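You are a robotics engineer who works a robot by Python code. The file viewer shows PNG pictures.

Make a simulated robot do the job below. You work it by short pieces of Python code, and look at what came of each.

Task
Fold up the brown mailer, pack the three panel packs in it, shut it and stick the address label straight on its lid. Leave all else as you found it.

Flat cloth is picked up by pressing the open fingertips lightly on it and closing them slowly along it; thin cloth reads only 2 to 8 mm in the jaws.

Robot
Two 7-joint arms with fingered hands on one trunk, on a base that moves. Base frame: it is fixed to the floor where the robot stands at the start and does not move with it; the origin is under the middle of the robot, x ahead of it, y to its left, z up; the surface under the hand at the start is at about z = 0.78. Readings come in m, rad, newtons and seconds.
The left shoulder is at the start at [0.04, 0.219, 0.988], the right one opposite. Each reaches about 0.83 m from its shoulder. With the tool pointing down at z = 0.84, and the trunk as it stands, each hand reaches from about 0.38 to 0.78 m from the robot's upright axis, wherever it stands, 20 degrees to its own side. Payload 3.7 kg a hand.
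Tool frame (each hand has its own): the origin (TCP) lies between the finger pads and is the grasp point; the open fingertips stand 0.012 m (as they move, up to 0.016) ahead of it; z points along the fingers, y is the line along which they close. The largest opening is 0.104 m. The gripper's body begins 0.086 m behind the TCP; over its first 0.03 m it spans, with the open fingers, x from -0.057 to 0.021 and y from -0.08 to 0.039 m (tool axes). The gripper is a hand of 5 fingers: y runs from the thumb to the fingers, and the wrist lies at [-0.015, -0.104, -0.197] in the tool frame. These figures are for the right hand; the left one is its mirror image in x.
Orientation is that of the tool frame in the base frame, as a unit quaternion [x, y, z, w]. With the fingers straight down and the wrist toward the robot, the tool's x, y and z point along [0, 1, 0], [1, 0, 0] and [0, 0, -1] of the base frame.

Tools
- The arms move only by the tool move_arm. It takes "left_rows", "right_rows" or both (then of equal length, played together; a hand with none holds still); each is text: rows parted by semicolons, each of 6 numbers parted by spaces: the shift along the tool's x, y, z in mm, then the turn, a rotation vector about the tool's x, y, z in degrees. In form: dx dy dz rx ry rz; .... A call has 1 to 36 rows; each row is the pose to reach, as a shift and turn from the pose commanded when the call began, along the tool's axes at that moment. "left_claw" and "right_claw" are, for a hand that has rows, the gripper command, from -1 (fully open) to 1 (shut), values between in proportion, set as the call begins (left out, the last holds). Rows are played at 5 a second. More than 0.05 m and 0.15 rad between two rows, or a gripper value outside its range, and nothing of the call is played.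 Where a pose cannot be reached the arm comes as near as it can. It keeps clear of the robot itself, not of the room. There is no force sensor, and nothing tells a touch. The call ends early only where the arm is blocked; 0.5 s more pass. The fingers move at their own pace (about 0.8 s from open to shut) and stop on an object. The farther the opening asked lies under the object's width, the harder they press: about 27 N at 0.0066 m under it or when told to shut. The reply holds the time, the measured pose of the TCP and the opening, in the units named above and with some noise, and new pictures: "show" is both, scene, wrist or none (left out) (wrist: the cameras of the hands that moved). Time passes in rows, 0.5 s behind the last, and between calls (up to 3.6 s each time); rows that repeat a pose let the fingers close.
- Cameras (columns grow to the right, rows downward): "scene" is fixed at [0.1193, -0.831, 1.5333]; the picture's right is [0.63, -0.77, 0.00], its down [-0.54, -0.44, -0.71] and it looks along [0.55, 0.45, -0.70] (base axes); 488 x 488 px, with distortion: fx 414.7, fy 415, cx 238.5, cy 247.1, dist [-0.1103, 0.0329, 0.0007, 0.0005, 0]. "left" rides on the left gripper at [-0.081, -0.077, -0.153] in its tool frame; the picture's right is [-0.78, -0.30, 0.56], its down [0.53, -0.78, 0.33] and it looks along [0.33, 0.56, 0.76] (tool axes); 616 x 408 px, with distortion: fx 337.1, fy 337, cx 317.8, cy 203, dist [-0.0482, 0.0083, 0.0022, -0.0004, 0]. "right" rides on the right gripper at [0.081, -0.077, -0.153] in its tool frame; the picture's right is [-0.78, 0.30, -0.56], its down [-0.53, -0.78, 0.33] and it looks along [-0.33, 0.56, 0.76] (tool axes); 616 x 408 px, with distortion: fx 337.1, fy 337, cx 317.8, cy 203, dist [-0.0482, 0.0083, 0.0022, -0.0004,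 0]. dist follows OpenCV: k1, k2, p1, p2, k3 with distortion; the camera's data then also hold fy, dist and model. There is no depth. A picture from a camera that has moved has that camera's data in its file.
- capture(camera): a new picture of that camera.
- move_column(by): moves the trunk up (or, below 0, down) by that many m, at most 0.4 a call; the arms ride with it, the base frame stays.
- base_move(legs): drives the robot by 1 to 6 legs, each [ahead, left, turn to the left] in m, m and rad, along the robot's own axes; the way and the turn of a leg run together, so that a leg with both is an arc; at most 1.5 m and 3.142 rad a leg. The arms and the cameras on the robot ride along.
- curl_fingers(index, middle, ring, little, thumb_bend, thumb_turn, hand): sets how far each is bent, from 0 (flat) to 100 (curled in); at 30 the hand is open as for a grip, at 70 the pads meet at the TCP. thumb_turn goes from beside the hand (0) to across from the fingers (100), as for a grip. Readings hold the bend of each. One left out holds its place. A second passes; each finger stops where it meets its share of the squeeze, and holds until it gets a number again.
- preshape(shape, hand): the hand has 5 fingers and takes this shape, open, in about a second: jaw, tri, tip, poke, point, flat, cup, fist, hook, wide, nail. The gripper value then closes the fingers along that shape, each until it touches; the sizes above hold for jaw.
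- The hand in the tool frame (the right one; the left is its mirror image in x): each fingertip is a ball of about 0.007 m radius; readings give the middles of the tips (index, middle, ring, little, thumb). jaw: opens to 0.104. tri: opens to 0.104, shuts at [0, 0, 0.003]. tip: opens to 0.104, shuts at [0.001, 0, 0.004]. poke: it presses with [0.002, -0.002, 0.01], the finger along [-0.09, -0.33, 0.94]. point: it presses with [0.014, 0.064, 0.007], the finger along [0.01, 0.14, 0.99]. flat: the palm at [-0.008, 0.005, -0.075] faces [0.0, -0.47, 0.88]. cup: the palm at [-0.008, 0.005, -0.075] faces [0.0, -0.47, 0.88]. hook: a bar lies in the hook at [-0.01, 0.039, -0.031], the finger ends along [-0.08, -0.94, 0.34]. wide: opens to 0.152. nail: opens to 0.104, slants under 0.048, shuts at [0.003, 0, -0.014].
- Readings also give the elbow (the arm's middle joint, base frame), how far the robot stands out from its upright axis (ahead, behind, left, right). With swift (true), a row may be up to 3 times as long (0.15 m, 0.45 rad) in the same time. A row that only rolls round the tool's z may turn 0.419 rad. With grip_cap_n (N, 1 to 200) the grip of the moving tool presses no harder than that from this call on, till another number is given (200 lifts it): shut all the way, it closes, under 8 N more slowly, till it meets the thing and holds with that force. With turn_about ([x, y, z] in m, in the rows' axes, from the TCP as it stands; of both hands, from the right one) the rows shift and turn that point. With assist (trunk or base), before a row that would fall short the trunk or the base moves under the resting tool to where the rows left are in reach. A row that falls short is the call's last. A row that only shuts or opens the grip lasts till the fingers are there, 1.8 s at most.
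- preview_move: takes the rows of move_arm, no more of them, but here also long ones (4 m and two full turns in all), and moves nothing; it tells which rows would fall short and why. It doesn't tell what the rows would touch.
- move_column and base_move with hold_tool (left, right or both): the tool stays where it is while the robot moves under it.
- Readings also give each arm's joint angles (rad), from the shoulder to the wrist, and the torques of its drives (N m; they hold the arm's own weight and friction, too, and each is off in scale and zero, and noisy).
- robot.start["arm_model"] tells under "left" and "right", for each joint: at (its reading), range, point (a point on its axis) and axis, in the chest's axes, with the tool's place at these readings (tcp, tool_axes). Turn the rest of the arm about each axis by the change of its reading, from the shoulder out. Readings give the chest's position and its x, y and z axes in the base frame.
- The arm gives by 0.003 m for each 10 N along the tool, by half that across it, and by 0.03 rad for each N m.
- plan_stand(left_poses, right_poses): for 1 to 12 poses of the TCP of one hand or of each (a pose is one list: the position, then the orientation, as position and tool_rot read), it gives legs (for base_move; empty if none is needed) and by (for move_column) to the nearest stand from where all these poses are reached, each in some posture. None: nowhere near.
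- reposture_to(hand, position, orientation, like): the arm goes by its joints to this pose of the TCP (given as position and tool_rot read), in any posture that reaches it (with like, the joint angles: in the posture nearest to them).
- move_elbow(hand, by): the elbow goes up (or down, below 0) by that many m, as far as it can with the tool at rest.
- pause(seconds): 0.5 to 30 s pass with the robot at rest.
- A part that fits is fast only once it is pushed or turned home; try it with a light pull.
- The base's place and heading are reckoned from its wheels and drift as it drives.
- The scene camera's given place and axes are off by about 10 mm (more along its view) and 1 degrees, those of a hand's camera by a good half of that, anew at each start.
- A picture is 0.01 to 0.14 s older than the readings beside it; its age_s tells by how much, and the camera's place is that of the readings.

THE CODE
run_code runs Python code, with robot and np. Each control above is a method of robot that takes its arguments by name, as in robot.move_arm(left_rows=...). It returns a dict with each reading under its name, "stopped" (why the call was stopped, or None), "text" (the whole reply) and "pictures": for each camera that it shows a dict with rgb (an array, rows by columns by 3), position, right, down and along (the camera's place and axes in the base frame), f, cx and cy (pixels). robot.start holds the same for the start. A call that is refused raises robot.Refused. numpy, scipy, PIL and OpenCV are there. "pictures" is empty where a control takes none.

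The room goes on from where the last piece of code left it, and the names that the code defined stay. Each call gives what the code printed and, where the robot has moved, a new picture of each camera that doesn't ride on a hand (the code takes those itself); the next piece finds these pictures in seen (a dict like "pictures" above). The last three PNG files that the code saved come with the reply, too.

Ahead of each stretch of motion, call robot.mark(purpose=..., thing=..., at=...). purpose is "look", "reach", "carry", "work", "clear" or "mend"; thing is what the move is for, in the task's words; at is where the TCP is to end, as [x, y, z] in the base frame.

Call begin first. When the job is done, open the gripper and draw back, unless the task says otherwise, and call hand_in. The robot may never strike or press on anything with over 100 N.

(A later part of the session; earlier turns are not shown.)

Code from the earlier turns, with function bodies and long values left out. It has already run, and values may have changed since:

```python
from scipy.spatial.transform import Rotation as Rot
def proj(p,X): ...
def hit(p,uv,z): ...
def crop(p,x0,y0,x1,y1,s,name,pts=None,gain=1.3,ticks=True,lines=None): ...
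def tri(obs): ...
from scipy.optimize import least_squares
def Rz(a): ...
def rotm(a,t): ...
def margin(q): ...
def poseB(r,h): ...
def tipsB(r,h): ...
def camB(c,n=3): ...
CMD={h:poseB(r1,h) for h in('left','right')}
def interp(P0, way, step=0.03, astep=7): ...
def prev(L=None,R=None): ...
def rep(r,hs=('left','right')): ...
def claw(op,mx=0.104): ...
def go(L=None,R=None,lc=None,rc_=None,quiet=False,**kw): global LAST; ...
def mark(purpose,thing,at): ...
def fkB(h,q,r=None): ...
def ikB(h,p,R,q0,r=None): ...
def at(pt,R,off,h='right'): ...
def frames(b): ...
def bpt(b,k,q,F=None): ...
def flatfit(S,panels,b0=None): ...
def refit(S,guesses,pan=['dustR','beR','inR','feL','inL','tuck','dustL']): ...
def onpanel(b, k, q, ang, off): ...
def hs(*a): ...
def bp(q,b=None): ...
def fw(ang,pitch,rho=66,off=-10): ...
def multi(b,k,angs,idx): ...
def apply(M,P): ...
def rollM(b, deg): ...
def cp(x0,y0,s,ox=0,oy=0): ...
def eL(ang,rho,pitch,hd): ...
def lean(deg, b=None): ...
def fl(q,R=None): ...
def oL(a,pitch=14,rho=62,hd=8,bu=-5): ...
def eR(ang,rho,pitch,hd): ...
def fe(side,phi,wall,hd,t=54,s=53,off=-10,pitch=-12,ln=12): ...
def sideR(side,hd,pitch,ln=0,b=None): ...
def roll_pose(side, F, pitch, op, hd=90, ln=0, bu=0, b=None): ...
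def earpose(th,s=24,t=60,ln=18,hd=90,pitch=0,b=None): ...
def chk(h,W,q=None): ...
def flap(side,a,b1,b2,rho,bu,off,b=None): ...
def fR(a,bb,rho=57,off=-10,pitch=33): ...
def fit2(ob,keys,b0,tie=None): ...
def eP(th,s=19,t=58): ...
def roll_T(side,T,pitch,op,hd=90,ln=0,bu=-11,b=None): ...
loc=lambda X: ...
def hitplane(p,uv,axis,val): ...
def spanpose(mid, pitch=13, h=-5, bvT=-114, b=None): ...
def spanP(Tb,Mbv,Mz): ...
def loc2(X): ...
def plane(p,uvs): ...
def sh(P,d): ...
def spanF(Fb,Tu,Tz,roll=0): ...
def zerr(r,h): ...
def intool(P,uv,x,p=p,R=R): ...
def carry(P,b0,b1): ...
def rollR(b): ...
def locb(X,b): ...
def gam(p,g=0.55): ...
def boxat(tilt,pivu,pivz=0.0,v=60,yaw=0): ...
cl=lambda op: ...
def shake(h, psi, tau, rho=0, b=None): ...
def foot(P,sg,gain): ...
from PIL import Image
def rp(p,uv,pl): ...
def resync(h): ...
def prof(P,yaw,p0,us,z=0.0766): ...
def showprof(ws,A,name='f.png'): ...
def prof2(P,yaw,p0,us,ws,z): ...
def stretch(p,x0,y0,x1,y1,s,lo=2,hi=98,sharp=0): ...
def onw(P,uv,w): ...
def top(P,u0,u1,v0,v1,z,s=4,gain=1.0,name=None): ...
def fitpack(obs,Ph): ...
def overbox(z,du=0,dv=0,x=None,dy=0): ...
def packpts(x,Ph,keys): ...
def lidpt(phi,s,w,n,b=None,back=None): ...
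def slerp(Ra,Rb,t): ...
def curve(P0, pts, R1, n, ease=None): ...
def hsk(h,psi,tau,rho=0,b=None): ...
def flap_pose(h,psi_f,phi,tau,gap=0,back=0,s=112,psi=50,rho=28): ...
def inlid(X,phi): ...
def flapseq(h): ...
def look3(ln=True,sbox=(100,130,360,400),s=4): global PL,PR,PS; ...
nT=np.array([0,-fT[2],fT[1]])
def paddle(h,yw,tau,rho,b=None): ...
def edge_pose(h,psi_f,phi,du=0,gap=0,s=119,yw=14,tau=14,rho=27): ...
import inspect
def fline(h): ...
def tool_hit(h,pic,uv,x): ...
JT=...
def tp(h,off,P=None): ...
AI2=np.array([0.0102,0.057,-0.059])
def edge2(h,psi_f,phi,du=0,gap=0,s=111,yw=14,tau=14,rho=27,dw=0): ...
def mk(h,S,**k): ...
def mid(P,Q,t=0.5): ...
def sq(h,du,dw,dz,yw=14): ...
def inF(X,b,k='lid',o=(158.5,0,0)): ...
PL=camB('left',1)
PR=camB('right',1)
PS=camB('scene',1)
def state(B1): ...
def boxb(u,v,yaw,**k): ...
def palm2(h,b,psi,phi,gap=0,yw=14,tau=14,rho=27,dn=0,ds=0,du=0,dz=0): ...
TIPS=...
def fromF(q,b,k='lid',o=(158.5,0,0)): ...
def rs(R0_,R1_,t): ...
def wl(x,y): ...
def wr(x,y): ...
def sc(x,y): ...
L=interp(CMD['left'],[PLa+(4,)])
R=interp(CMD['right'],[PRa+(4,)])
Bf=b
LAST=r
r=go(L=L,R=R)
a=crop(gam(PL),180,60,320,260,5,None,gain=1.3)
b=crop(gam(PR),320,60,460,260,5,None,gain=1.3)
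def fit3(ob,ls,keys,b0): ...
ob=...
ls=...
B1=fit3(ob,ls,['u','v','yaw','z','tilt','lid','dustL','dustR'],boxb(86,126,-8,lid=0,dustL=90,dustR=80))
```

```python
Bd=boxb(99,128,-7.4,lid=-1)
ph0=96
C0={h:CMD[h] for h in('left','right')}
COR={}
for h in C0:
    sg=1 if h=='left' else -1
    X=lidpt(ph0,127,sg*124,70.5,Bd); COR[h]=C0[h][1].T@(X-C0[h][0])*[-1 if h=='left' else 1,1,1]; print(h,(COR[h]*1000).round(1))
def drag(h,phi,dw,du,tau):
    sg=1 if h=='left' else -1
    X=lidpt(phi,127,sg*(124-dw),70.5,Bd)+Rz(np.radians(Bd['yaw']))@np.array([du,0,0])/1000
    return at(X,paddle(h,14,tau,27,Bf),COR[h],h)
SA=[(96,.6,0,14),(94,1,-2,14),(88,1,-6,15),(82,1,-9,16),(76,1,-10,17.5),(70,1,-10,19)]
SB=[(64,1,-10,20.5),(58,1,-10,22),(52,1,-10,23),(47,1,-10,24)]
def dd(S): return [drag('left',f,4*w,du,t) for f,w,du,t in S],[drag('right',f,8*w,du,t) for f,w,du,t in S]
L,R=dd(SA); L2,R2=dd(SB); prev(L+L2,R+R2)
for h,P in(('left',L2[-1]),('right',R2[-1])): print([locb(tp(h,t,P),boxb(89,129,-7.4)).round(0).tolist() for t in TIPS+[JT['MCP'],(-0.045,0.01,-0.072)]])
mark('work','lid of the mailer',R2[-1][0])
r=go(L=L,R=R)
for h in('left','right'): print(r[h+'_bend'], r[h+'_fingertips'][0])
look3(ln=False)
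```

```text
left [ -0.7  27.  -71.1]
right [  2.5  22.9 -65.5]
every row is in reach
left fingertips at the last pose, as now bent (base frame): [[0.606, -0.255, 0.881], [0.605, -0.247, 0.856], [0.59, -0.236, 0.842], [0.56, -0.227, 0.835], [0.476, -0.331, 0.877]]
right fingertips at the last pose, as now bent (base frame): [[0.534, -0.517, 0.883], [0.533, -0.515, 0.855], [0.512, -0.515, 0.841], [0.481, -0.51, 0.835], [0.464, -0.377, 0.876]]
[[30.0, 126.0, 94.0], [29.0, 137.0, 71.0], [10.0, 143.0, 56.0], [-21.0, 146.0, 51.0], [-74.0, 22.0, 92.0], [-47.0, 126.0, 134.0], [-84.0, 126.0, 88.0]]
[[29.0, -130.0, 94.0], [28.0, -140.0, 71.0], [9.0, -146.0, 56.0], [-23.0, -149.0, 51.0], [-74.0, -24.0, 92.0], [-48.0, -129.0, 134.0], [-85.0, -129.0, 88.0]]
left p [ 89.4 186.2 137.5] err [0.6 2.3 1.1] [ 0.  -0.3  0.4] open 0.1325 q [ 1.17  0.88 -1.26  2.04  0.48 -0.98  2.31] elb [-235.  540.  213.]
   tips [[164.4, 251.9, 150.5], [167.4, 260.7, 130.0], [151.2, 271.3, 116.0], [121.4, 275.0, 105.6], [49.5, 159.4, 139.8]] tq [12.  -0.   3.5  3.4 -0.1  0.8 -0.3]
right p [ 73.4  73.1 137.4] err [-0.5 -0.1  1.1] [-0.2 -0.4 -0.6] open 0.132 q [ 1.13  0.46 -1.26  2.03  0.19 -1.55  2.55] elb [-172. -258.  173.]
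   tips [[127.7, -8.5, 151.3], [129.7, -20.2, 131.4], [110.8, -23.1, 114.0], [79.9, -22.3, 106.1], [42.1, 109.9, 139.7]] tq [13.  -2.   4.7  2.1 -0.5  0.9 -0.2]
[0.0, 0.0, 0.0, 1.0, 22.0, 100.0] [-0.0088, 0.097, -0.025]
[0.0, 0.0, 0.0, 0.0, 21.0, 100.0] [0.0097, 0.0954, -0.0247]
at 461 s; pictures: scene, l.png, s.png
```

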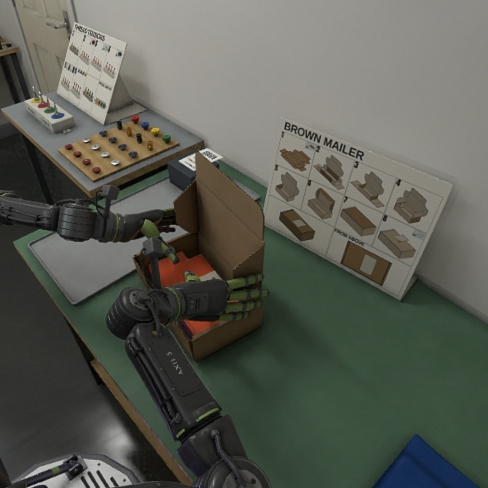

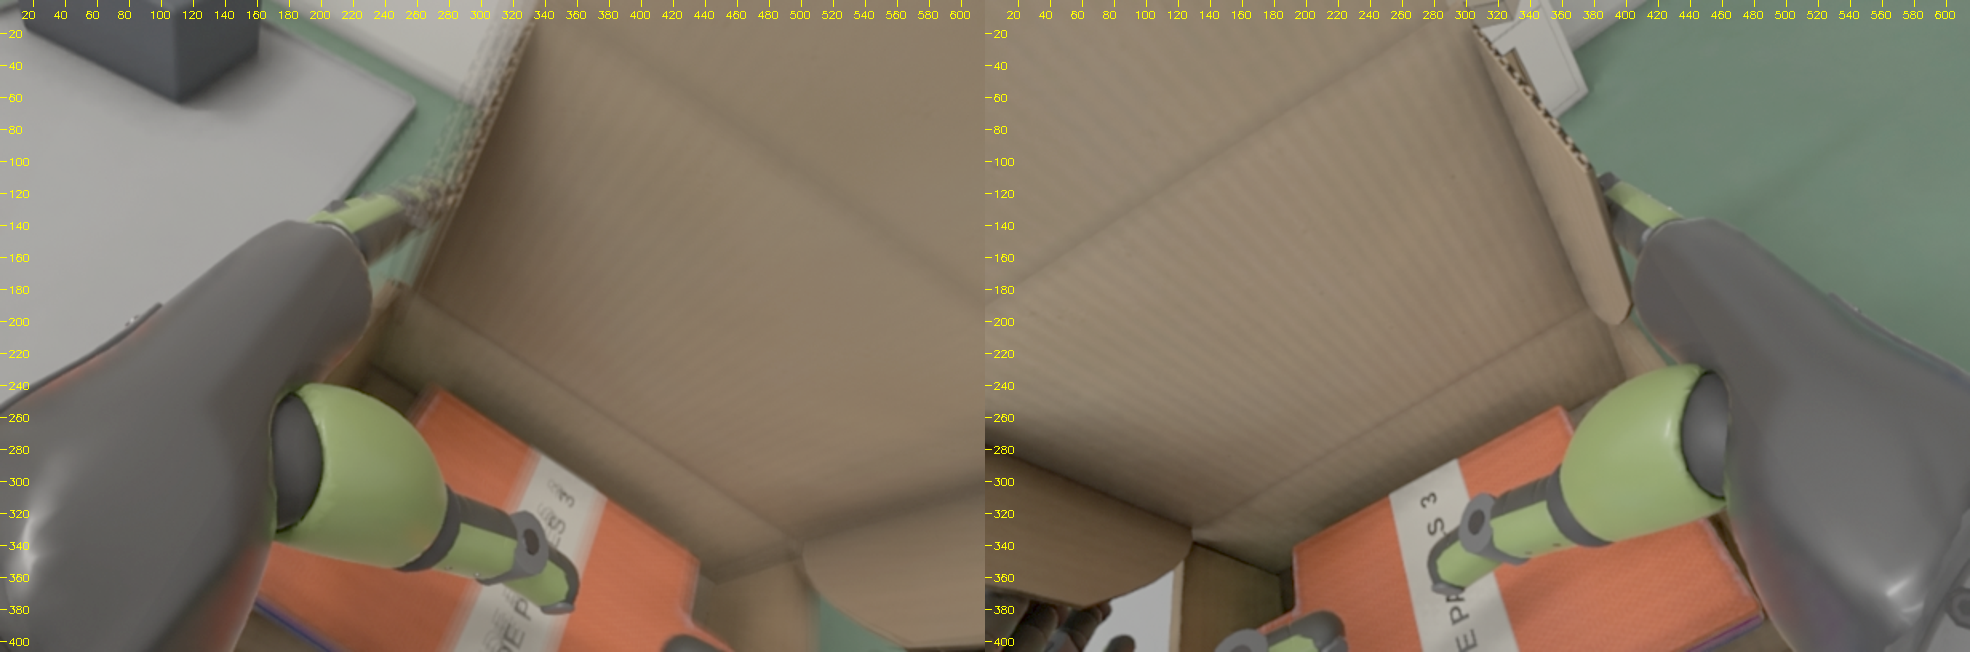

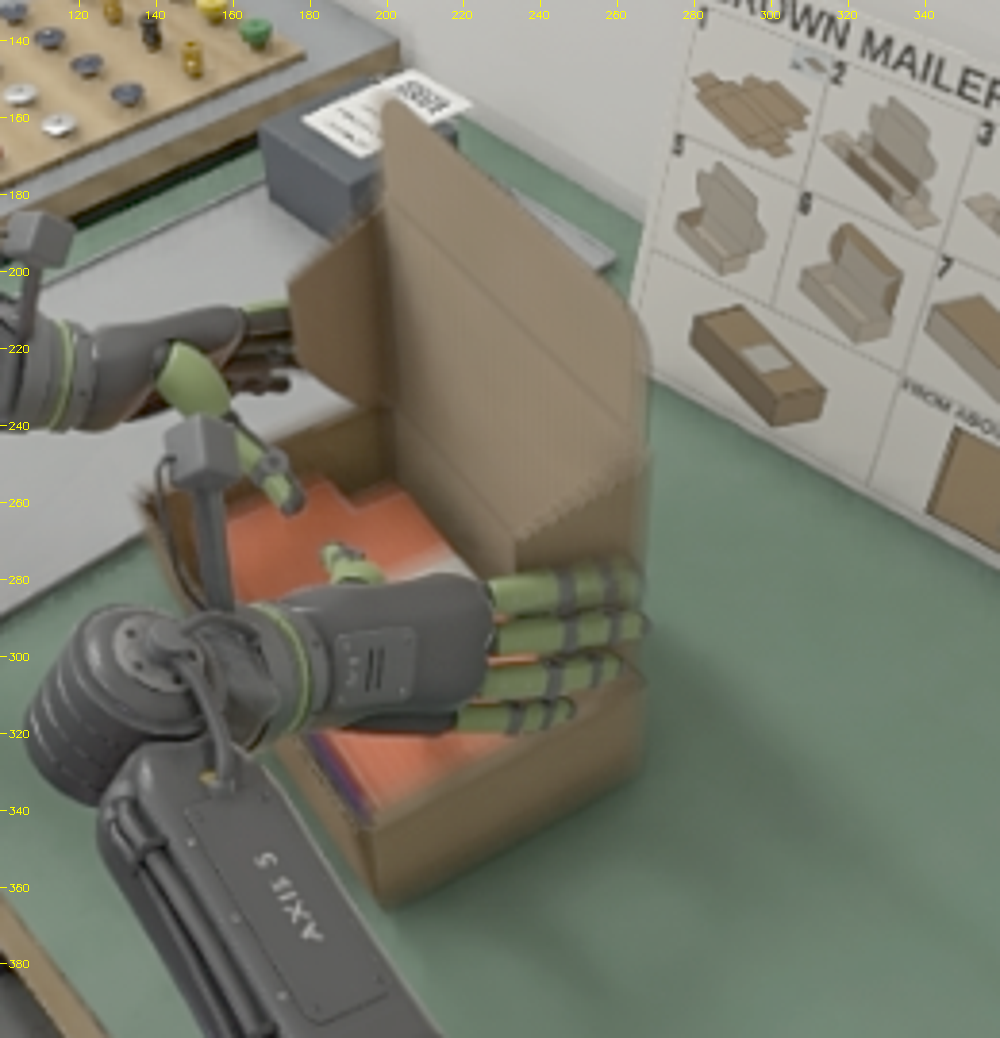

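```python
PL=camB('left',1);PR=camB('right',1);PS=camB('scene',1)
a=crop(gam(PS),125,145,225,295,6.5,None,gain=1.2); b=crop(gam(PS),180,225,290,375,6.5,None,gain=1.2)
Image.fromarray(hs(a,b)).save('s.png')
a=crop(gam(PL),180,0,560,408,2.6,None,gain=1.2); b=crop(gam(PR),90,0,460,408,2.6,None,gain=1.2)
Image.fromarray(hs(a,b)).save('l.png')
```

```text
at 461 s; pictures: s.png, l.png
```

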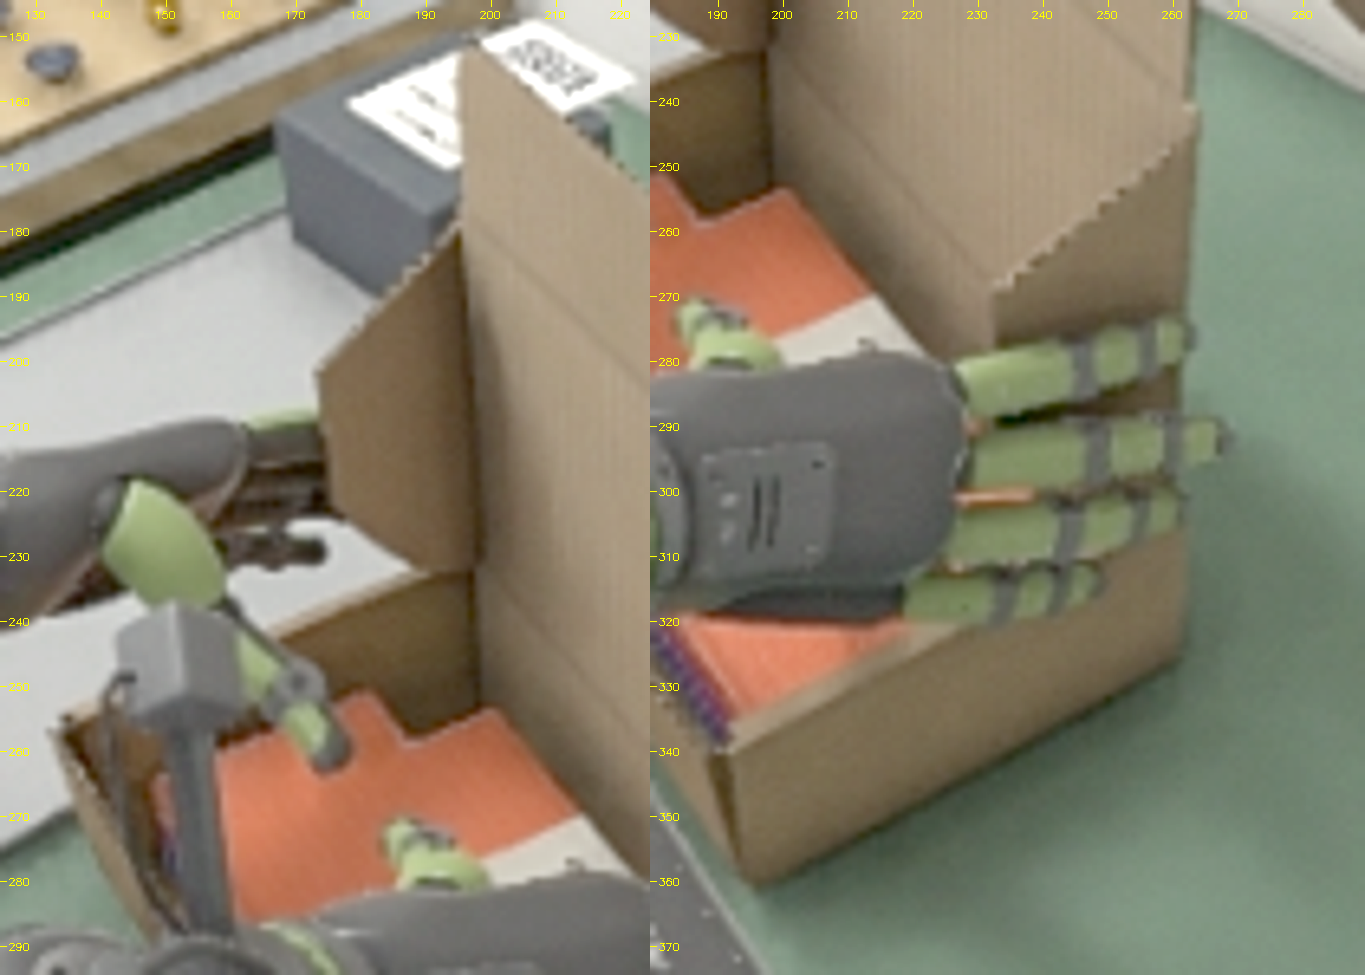

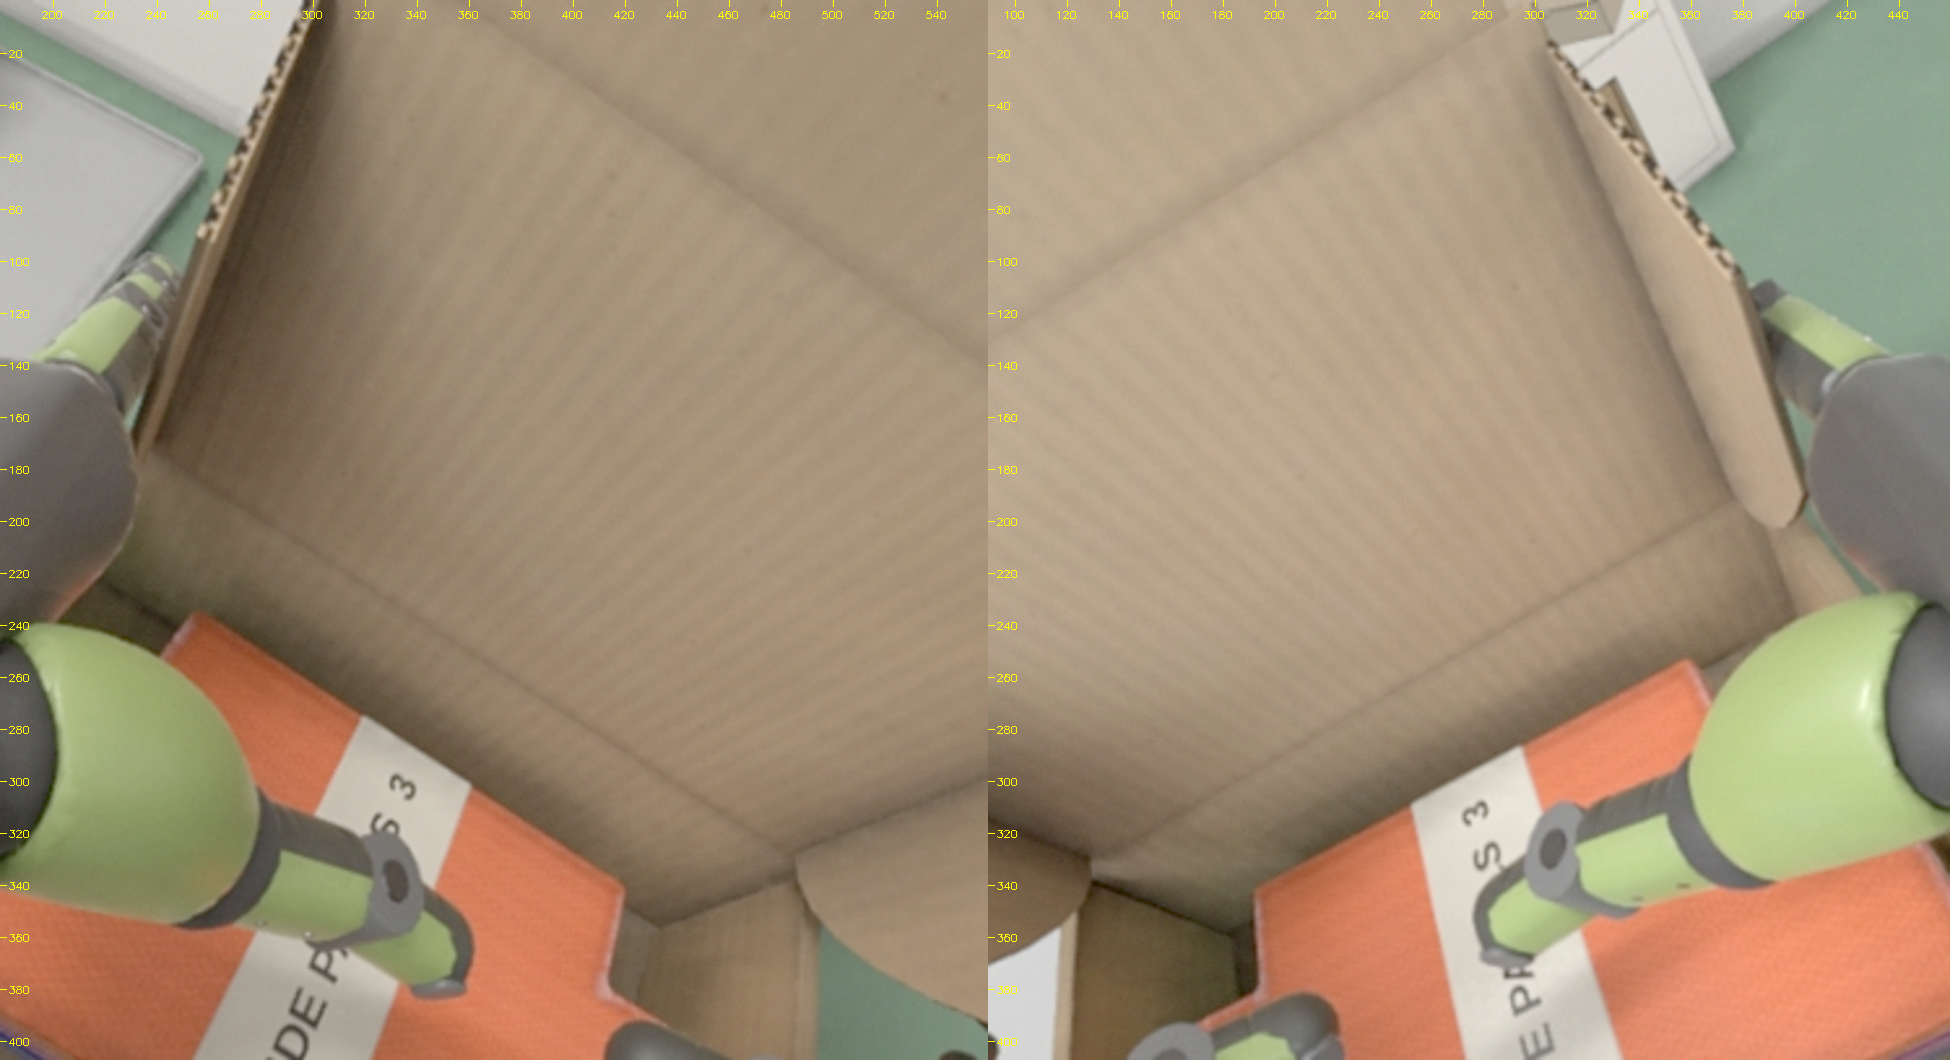

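```python
ob=[(PS,'dustL',(286,196),(173.5,201.5)),(PS,'dustL',(310,126.5),(195.5,179)),(PS,'lid',(317,-126.5),(263.5,240.5)),(PS,'dustR',(286,-196),(232,269)),
(PS,'front',(-158.5,134),(132.5,257)),(PS,'base',(80.5,-139),(261.5,325.5)),(PS,'base',(-80.5,-139),(196,360.5)),(PS,'front',(-158.5,-134),(187.5,339)),
(PL,'dustL',(286,196),(262,92)),(PL,'dustR',(161,-126.5),(486,328)),
(PR,'dustR',(310,-126.5),(304,18)),(PR,'dustR',(286,-196),(376,108)),(PR,'dustL',(161,126.5),(130,330))]
B1=fit3(ob,[],['u','v','yaw','lid','dustL','dustR'],boxb(70,128,-8,lid=8,dustL=98,dustR=80))
state(B1)
def side(h,b,ai,tilt=0,lean=0):
    s=1 if h=='right' else -1; a=np.radians(ai); t=np.radians(tilt)
    z=np.array([np.cos(a)*np.cos(t),s*np.sin(a)*np.cos(t),-np.sin(t)]); y=np.array([np.sin(a),-s*np.cos(a),0])
    Rm=np.c_[np.cross(y,z),y,z]
    return Rz(np.radians(b['yaw']))@rotm([0,1,0],-np.radians(lean))@Rm
def thumbpose(h,b,phi,w,n,op,ai,s=105,tilt=12,lean=0):
    sg=1 if h=='left' else -1
    return at(lidpt(phi,s,sg*w,n,b),side(h,b,ai,tilt,lean),(0,-(op/2+0.0078),0.003),h)
Bc=boxb(B1['u'],B1['v'],B1['yaw'],lid=2)
for h,ai in(('left',78),('right',85)):
    print(h, Rot.from_matrix(side(h,Bc,ai,12)@CMD[h][1].T).magnitude()*57.3)
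    chk(h,[thumbpose(h,Bc,93,200,95,0.04,ai-10),thumbpose(h,Bc,93,195,35,0.04,ai),thumbpose(h,Bc,93,135,43,0.04,ai),thumbpose(h,Bc,93,80,21,0.015,ai)])
```

```text
{'u': 78.3, 'v': 141.1, 'yaw': -9.0, 'lid': 5.8, 'dustL': 103.7, 'dustR': 88.5} res [-1.8, 0.8, -0.9, 0.1, -0.8, 1.2, -0.8, 0.9, -1.2, 0.5, -1.9, 0.7, -1.0, 1.6, -0.5, 1.4, 0.2, -0.2, 4.8, -2.8, -2.9, -4.6, -0.0, -0.1, -0.6, -3.8]
left MCP [108.5 117.3  98.7]
left PIP [ 92.7 119.6  59.9]
left TIP [ 75.3 121.1  18.8]
[[73.0, 123.0, 20.0], [53.0, 132.0, 18.0], [39.0, 140.0, 36.0], [28.0, 139.0, 66.0], [63.0, 14.0, 119.0]]
 edge [101.5 109.6  69. ] tips in flap [[73.0, 20.0, -1.0], [53.0, 17.0, -10.0], [39.0, 32.0, -22.0], [28.0, 61.0, -28.0]]
right MCP [ 108.5 -139.7   93.5]
right PIP [  92.7 -140.2   54.7]
right TIP [  75.3 -139.9   13.6]
[[74.0, -140.0, 15.0], [54.0, -151.0, 12.0], [37.0, -157.0, 30.0], [29.0, -161.0, 61.0], [63.0, -37.0, 119.0]]
 edge [ 101.5 -128.3   71. ] tips in flap [[74.0, -16.0, -13.0], [54.0, -12.0, -25.0], [37.0, -31.0, -30.0], [29.0, -62.0, -33.0]]
left 34.3286641648847
[135. 348. 187.] [ 1.93  1.05 -2.37  1.48  0.83  0.46  2.3 ] e 0.0001 m 0.20 elb [-271.  576.  336.]
[194. 329. 183.] [ 1.78  0.72 -2.43  0.94  0.78  0.85  2.56] e 0.0000 m 0.14 elb [-189.  506.  326.]
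[177. 271. 184.] [ 1.83  0.75 -2.37  1.19  0.84  0.64  2.43] e 0.0000 m 0.20 elb [-197.  513.  338.]
[178. 213. 183.] [ 1.8   0.7  -2.27  1.28  0.92  0.5   2.32] e 0.0001 m 0.29 elb [-185.  499.  334.]
right 37.741992636984456
[ 70. -70. 187.] [ 0.95  1.14 -1.11  2.05  0.23 -0.39  2.54] e 0.0001 m 0.46 elb [-315. -412.  214.]
[132. -70. 183.] [ 1.44  1.02 -1.66  1.65  0.6   0.04  2.33] e 0.0001 m 0.67 elb [-259. -390.  267.]
[133. -10. 184.] [ 1.27  0.9  -1.42  1.7   0.56 -0.15  2.27] e 0.0000 m 0.73 elb [-236. -367.  232.]
[152.  44. 183.] [ 1.23  0.73 -1.34  1.62  0.51 -0.25  2.27] e 0.0001 m 0.73 elb [-204. -329.  213.]
at 461 s; pictures: none, as the robot has not moved
```

```python
def chk2(h,W,q=None,every=1):
    q=np.array(LAST[h+'_joint angles']) if q is None else q; mx=0
    for i,P in enumerate(W):
        q0=q; q,e=ikB(h,P[0],P[1],q); mx=max(mx,np.abs(q-q0).max())
        if i%every==every-1 or i==len(W)-1: print(' ',(P[0]*1000).round(0),np.round(q,2),'e %.4f m %.2f'%(e,margin(q).min()),'elb',(fkB(h,q)[2][3]*1000).round(0))
    print(' max step',round(mx,2)); return q
for h,ai,tl in(('left',78,35),('left',78,45),('left',72,35),('right',85,30)):
    print(h,ai,tl)
    W=interp(CMD[h],[thumbpose(h,Bc,93,200,100,0.04,ai-10,tilt=tl)+(8,),thumbpose(h,Bc,93,195,35,0.04,ai,tilt=tl)+(4,),thumbpose(h,Bc,93,135,43,0.04,ai,tilt=tl)+(4,),thumbpose(h,Bc,93,80,21,0.015,ai,tilt=tl)+(4,)])
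    chk2(h,W,every=4)
```

```text
left 78 35
  [109. 266. 162.] [ 1.31  1.08 -1.33  1.87  0.96 -0.61  1.79] e 0.0000 m 0.65 elb [-272.  578.  252.]
  [130. 348. 188.] [ 1.39  1.14 -1.33  1.56  1.8  -0.58  0.82] e 0.0001 m 0.96 elb [-286.  588.  268.]
  [194. 329. 185.] [ 1.38  0.83 -1.2   1.05  2.07 -0.83  0.33] e 0.0001 m 0.79 elb [-209.  528.  253.]
  [177. 270. 185.] [ 1.4   0.85 -1.29  1.27  1.95 -0.68  0.57] e 0.0000 m 0.91 elb [-212.  532.  257.]
  [178. 212. 184.] [ 1.45  0.77 -1.38  1.33  1.81 -0.59  0.77] e 0.0000 m 1.05 elb [-194.  514.  264.]
 max step 0.27
left 78 45
  [109. 266. 162.] [ 1.35  1.06 -1.33  1.86  0.99 -0.71  1.73] e 0.0001 m 0.65 elb [-264.  574.  256.]
  [130. 348. 188.] [ 1.46  1.11 -1.33  1.57  1.6  -0.74  0.93] e 0.0001 m 0.94 elb [-274.  582.  277.]
  [194. 328. 185.] [ 1.45  0.81 -1.25  1.08  1.87 -0.88  0.43] e 0.0001 m 0.99 elb [-203.  524.  269.]
  [177. 270. 185.] [ 1.48  0.82 -1.33  1.29  1.74 -0.78  0.69] e 0.0000 m 1.12 elb [-204.  525.  273.]
  [178. 212. 184.] [ 1.51  0.73 -1.39  1.34  1.61 -0.73  0.88] e 0.0000 m 1.13 elb [-185.  504.  278.]
 max step 0.21
left 72 35
  [109. 267. 162.] [ 1.28  1.08 -1.3   1.9   0.86 -0.66  1.9 ] e 0.0001 m 0.61 elb [-273.  578.  248.]
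  [129. 351. 188.] [ 1.4   1.18 -1.35  1.65  1.55 -0.54  1.13] e 0.0000 m 0.86 elb [-295.  593.  270.]
  [194. 331. 185.] [ 1.37  0.89 -1.23  1.18  1.94 -0.71  0.54] e 0.0001 m 0.92 elb [-222.  541.  254.]
  [176. 273. 185.] [ 1.42  0.89 -1.34  1.38  1.76 -0.6   0.83] e 0.0001 m 1.10 elb [-221.  542.  262.]
  [177. 214. 184.] [ 1.47  0.8  -1.43  1.43  1.56 -0.54  1.09] e 0.0001 m 1.08 elb [-201.  521.  269.]
 max step 0.22
right 85 30
  [ 70.   2. 162.] [ 1.13  0.82 -1.18  2.14  0.39 -1.16  2.36] e 0.0000 m 0.38 elb [-229. -350.  201.]
  [ 65. -69. 188.] [ 1.19  1.12 -1.18  2.09  0.74 -0.71  2.02] e 0.0001 m 0.43 elb [-296. -409.  241.]
  [132. -70. 184.] [ 1.34  0.98 -1.32  1.69  1.33 -0.48  1.37] e 0.0001 m 0.83 elb [-253. -384.  253.]
  [133.  -9. 185.] [ 1.33  0.85 -1.31  1.72  1.05 -0.55  1.65] e 0.0000 m 0.80 elb [-223. -358.  244.]
  [152.  45. 184.] [ 1.33  0.69 -1.3   1.63  0.92 -0.61  1.75] e 0.0000 m 0.88 elb [-190. -318.  236.]
 max step 0.21
at 461 s; pictures: none, as the robot has not moved
```

```python
TH=np.array([0,-0.048,0.003])
AIH={'left':80,'right':85}
def relpath(h,offs,ts):
    sg=1 if h=='left' else -1
    q0=inF(tp(h,AI2,CMD[h]),B1); R1=side(h,Bc,AIH[h],34)
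    return [at(fromF(q0+np.array([o[0],sg*o[1],o[2]]),B1),rs(CMD[h][1],R1,t),AI2,h) for o,t in zip(offs,ts)]
L=relpath('left',[(0,12,-1),(0,32,-2),(3,56,-4),(10,88,-8),(20,118,-12)],[0,0.03,0.12,0.27,0.42])
R=relpath('right',[(0,12,-1),(0,32,-8),(3,56,-18),(10,90,-22),(20,122,-22)],[0,0.03,0.12,0.27,0.42])
for h,W in(('left',L),('right',R)):
    for P in W: print(h,[inF(tp(h,t,P),B1).round(0).tolist() for t in (TIPS[0],AI2,TIPS[4])])
prev(L,R)
mark('mend','dust flaps of the mailer',L[-1][0])
r=go(L=L,R=R)
look3(ln=False)
```

```text
left [[74.0, 130.0, 17.0], [94.0, 129.0, 66.0], [62.0, 23.0, 118.0]]
left [[74.0, 150.0, 16.0], [94.0, 149.0, 65.0], [62.0, 44.0, 119.0]]
left [[77.0, 171.0, 14.0], [97.0, 173.0, 63.0], [64.0, 71.0, 121.0]]
left [[84.0, 200.0, 10.0], [104.0, 205.0, 59.0], [69.0, 108.0, 125.0]]
left [[95.0, 226.0, 7.0], [114.0, 235.0, 55.0], [78.0, 144.0, 128.0]]
right [[74.0, -151.0, 11.0], [94.0, -152.0, 59.0], [62.0, -49.0, 117.0]]
right [[74.0, -170.0, 4.0], [94.0, -172.0, 52.0], [62.0, -70.0, 112.0]]
right [[77.0, -192.0, -6.0], [97.0, -196.0, 42.0], [64.0, -97.0, 106.0]]
right [[84.0, -222.0, -9.0], [104.0, -230.0, 38.0], [69.0, -137.0, 110.0]]
right [[95.0, -250.0, -9.0], [114.0, -262.0, 38.0], [78.0, -176.0, 118.0]]
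every row is in reach
left fingertips at the last pose, as now bent (base frame): [[0.68, -0.151, 0.955], [0.684, -0.155, 0.935], [0.672, -0.141, 0.92], [0.645, -0.126, 0.91], [0.536, -0.209, 0.939]]
right fingertips at the last pose, as now bent (base frame): [[0.554, -0.619, 0.96], [0.555, -0.64, 0.936], [0.536, -0.644, 0.919], [0.505, -0.646, 0.91], [0.453, -0.519, 0.939]]
left p [105.2 307.6 154. ] err [-0.4  0.4  0.1] [ 0.  -0.1 -0.1] open 0.1324 q [ 1.33  1.18 -1.39  1.79  1.32 -0.46  1.41] elb [-297.  592.  261.]
   tips [[192.7, 351.2, 173.0], [198.3, 361.7, 150.3], [185.2, 374.2, 134.6], [157.6, 387.3, 125.1], [60.2, 290.7, 154.7]] tq [11.3  3.3  5.1  0.3 -0.2  0.7 -0.2]
right p [ 59.  -55.8 153.9] err [-1.2  0.2  0. ] [-0.1 -0.1  0. ] open 0.1322 q [ 1.13  1.03 -1.19  2.17  0.51 -0.97  2.27] elb [-278. -395.  220.]
   tips [[132.9, -120.3, 172.6], [136.2, -131.1, 150.7], [119.5, -140.3, 134.0], [89.6, -147.4, 125.7], [19.5, -27.9, 154.5]] tq [11.9  2.8  6.3  1.1 -0.8  0.6 -0.1]
at 463 s; pictures: scene, l.png, s.png
```

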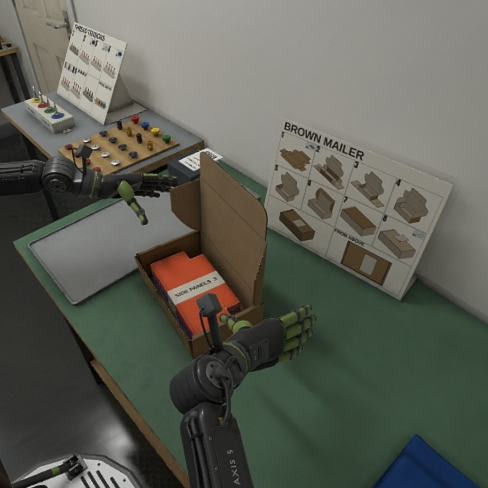

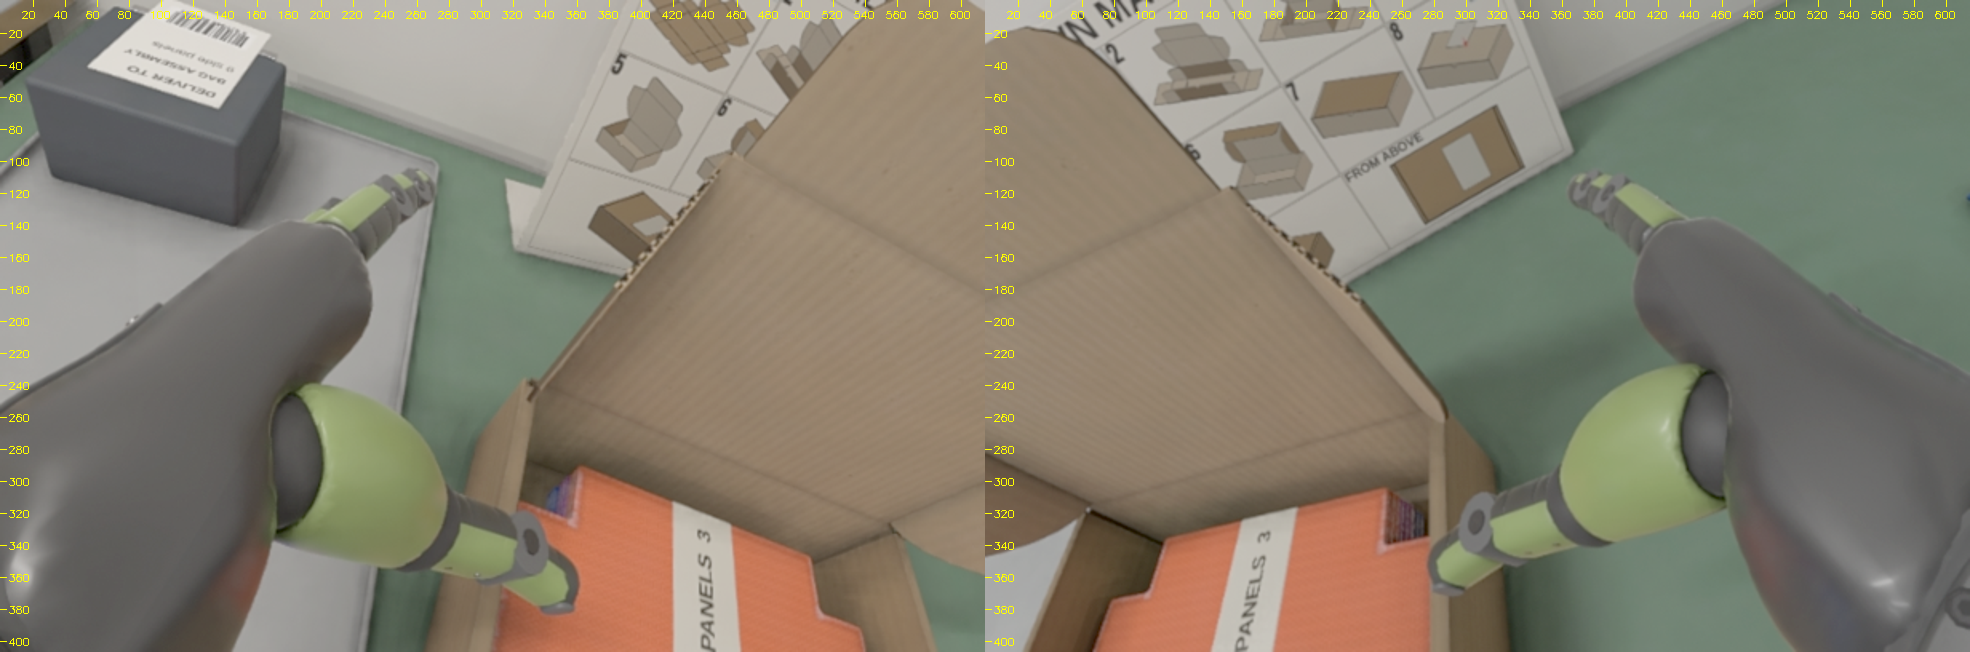

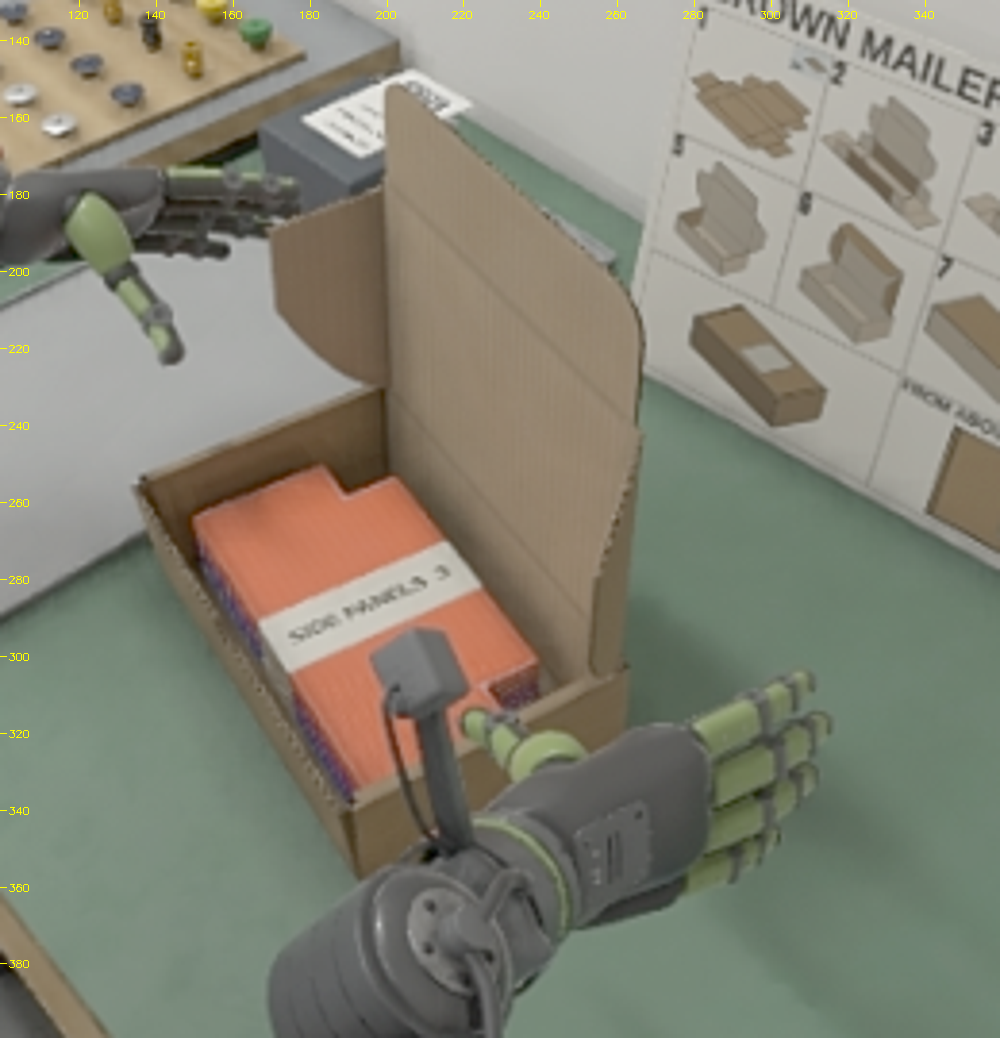

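```python
ob=[(PS,'dustL',(286,196),sc(272,228)),(PS,'dustL',(310,126.5),sc(385,187)),(PS,'lid',(317,-126.5),sc(641,428)),(PS,'dustR',(286,-196),sc(594,590)),
(PS,'front',(-158.5,134),sc(134,486)),(PS,'front',(-158.5,-134),sc(340,806)),(PS,'back',(158.5,-134),sc(628,662)),(PS,'back',(158.5,134),sc(386,385)),
(PL,'dustL',(286,196),wl(620,289)),(PL,'dustL',(310,126.5),wl(724,167)),(PL,'lid',(317,126.5),wl(733,153)),(PL,'dustR',(161,-126.5),wl(891,523)),
(PR,'dustR',(310,-126.5),wr(1246,203)),(PR,'lid',(317,-126.5),wr(1232,186)),(PR,'dustR',(286,-196),wr(1355,299)),(PR,'dustL',(161,126.5),wr(1091,504))]
B1=fit3(ob,[],['u','v','yaw','lid','dustL','dustR'],boxb(78,141,-9,lid=5,dustL=64,dustR=50))
B2=fit3(ob,[],['u','v','yaw','z','back','lid','dustL','dustR'],B1)
for nm,o in [('FL',[(PS,sc(193,516))]),('BL',[(PS,sc(394,477)),(PL,wl(581,467)),(PR,wr(1165,541))]),('BR',[(PS,sc(537,661)),(PL,wl(810,557)),(PR,wr(1387,489))]),('notchL',[(PS,sc(346,499)),(PL,wl(572,523)),(PR,wr(1150,595))]),('notchR',[(PS,sc(486,686)),(PL,wl(820,612)),(PR,wr(1382,548))]),('endL',[(PS,sc(323,465)),(PR,wr(1110,602))])]:
    if len(o)>1: X,e=tri(o); print(nm,locb(X,B1).round(1),e)
    else: print(nm,locb(hit(o[0][0],[o[0][1]],0.043)[0],B1).round(1))
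```

```text
{'u': 80.0, 'v': 140.0, 'yaw': -9.1, 'lid': 3.7, 'dustL': 63.8, 'dustR': 51.6} res [-3.6, -0.2, -2.2, -0.4, -0.2, -0.8, 0.2, -4.6, -2.6, 1.0, -0.5, 0.7, -0.0, -1.7, -1.4, -0.8, 1.1, -1.8, 1.2, -0.0, 3.4, -0.8, 0.1, -5.7, -3.5, -1.5, -2.6, 0.2, 1.2, 1.4, 1.6, 0.2]
{'u': 84.2, 'v': 139.7, 'yaw': -9.6, 'z': -2.0, 'back': 88.5, 'lid': -1.6, 'dustL': 64.3, 'dustR': 51.7} res [-2.6, -0.2, -0.9, -0.0, 0.3, -0.1, 0.2, -4.4, -0.5, 0.4, 0.8, 0.2, -0.9, -0.6, -1.4, -0.2, 1.4, -4.0, -0.7, 0.2, 1.2, -0.6, -0.4, -3.0, -0.7, -0.3, 0.4, 1.4, 1.7, 2.3, 3.0, 0.9]
FL [-52.6 125.   43. ]
BL [65.6 86.1 45.3] [array([-0.9, -0.3]), array([ 0.6, -1.3]), array([ 2. , -0.2])]
BR [ 60.2 -86.3  43.4] [array([-0.4, -0.1]), array([ 0.1, -1. ]), array([0.8, 0.3])]
notchL [31.5 87.8 43.2] [array([-1.1, -0.3]), array([ 0.8, -1.7]), array([ 2.3, -0.6])]
notchR [ 25.9 -85.1  43.6] [array([-0.9, -0.1]), array([-0. , -1.2]), array([ 1.4, -0.8])]
endL [ 26.3 102.   61.8] [array([-0.6,  0.3]), array([ 0.2, -1.6])]
at 463 s; pictures: none, as the robot has not moved
```

```python
Bc=boxb(84,140,-9.6,back=88.5,lid=-1.6); ph=93.1
def TPp(h,w,n,op=0.042,b=None,phi=None,s=102): return thumbpose(h,b or Bc,phi or ph,w,n,op,AIH[h],s=s,tilt=34)
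def arc(psi,r=44): a=np.radians(psi); return (126.5+r*np.cos(a)+9*np.sin(a), r*np.sin(a)-9*np.cos(a))
L=interp(CMD['left'],[TPp('left',186,96)+(4,),TPp('left',186,64)+(1,),TPp('left',176,38)+(1,)])
R=interp(CMD['right'],[TPp('right',198,90)+(4,),TPp('right',198,58)+(1,),TPp('right',186,30)+(1,)])
for a_,b_ in [(64,52),(78,62),(92,72),(105,81),(116,88),(123,93)]:
    L.append(TPp('left',*arc(a_))); R.append(TPp('right',*arc(b_)))
J42=[(0.006,0.028,0.004),(-0.028,0.029,0),(-0.043,0.03,-0.015),(0,-0.029,0.003)]
for h,W in(('left',L),('right',R)):
    for P in W: print(h,[inF(tp(h,t,P),Bc).round(0).tolist() for t in J42])
prev(L,R)
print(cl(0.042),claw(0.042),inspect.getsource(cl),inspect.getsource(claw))
```

```text
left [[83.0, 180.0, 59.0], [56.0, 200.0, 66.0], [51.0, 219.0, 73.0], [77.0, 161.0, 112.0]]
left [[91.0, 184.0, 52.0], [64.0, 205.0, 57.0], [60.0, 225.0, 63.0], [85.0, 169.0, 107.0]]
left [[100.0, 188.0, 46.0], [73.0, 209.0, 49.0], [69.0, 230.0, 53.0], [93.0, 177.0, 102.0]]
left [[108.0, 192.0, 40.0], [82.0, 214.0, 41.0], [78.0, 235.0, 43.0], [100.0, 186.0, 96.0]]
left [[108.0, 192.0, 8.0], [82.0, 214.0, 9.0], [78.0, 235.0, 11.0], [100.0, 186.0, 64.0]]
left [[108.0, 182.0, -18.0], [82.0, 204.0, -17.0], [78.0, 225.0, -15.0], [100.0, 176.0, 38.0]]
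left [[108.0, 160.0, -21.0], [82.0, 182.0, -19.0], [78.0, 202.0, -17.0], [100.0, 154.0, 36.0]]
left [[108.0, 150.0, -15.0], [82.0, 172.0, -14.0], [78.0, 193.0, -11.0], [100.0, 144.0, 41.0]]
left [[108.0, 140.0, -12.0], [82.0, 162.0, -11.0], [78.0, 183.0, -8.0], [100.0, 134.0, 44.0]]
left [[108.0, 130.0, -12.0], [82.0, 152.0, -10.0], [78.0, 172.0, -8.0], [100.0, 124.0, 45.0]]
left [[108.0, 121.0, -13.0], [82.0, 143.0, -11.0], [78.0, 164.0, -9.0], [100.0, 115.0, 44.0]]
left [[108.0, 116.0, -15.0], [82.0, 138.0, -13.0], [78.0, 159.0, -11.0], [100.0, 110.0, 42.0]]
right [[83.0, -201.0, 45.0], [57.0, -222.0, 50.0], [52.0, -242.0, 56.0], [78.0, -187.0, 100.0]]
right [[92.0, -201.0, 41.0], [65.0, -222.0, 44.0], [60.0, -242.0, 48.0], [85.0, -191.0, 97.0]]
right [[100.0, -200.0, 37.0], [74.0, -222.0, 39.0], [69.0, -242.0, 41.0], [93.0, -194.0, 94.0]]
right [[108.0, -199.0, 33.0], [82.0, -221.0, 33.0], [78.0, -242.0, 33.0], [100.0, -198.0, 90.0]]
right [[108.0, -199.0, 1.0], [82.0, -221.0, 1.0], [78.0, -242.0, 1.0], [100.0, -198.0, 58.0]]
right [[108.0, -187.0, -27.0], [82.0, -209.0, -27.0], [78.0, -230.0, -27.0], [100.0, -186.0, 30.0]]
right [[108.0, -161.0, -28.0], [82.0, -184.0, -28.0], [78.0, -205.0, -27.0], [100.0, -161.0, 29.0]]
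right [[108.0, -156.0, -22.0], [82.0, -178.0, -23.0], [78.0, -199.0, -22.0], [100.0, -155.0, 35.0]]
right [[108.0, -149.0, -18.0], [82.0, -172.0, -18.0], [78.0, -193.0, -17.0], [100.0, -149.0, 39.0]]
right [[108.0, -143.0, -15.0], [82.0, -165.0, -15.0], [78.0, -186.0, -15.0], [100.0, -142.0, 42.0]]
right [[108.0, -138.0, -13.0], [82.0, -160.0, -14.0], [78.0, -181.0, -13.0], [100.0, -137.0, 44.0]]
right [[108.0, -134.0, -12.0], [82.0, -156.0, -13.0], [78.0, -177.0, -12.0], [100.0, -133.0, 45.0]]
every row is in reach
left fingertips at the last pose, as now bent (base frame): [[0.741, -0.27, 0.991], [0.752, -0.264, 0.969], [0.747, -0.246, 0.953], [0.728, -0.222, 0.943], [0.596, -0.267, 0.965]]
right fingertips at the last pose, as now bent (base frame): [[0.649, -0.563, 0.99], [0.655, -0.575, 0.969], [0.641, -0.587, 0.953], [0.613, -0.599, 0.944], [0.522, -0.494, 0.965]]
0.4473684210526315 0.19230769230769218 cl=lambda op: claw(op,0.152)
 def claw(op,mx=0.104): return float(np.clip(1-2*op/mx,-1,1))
at 463 s; pictures: scene
```

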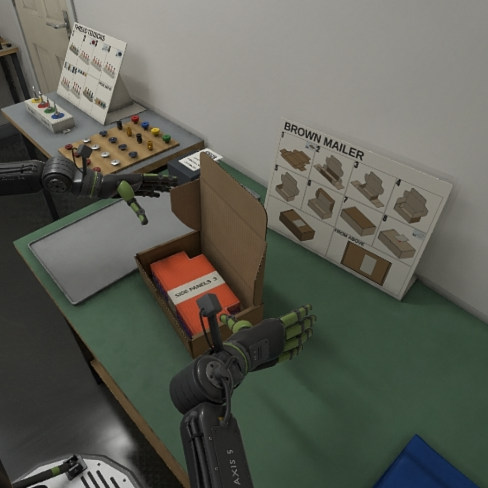

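```python
o=0.050
L=interp(CMD['left'],[TPp('left',186,96,o)+(4,),TPp('left',186,64,o)+(1,),TPp('left',174,38,o)+(1,)])
R=interp(CMD['right'],[TPp('right',198,90,o)+(4,),TPp('right',198,58,o)+(1,),TPp('right',184,30,o)+(1,)])
mark('reach','dust flaps of the mailer',L[-1][0])
r=go(L=L,R=R,lc=cl(o),rc_=claw(o))
BX=dict(Bc,dustL=64,dustR=52)
look3()
for h in('left','right'): print(r[h+'_shape'],[inF(t,Bc).round(0).tolist() for t in tipsB(r,h)])
```

```text
left p [197.  306.2 182.1] err [1.8 0.3 0.1] [ 0.2  0.  -0.1] open 0.0495 q [ 1.38  0.79 -1.22  1.02  2.12 -0.84  0.29] elb [-201.  519.  251.]
   tips [[228.4, 300.3, 184.7], [229.3, 309.9, 171.5], [229.7, 321.8, 159.8], [231.6, 340.6, 153.8], [164.3, 303.8, 181.2]] tq [16.1  2.3  4.1  1.5  0.8  0.5 -0.2]
right p [143.1 -62.9 180.7] err [ 1.4 -1.1 -0.9] [-0.2 -0.3 -0.1] open 0.0498 q [ 1.37  0.93 -1.32  1.67  1.24 -0.57  1.42] elb [-243. -376.  256.]
   tips [[174.7, -64.5, 184.0], [173.1, -74.0, 170.0], [171.7, -86.5, 158.3], [168.1, -103.9, 152.0], [111.4, -51.4, 178.9]] tq [14.2  1.6  7.   0.3 -0.1  1.1 -0. ]
wide [[108.0, 182.0, -27.0], [95.0, 192.0, -27.0], [83.0, 204.0, -26.0], [77.0, 222.0, -25.0], [101.0, 175.0, 36.0]]
jaw [[108.0, -186.0, -35.0], [94.0, -196.0, -36.0], [82.0, -209.0, -37.0], [76.0, -226.0, -37.0], [100.0, -184.0, 29.0]]
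at 465 s; pictures: scene, l.png, s.png
```

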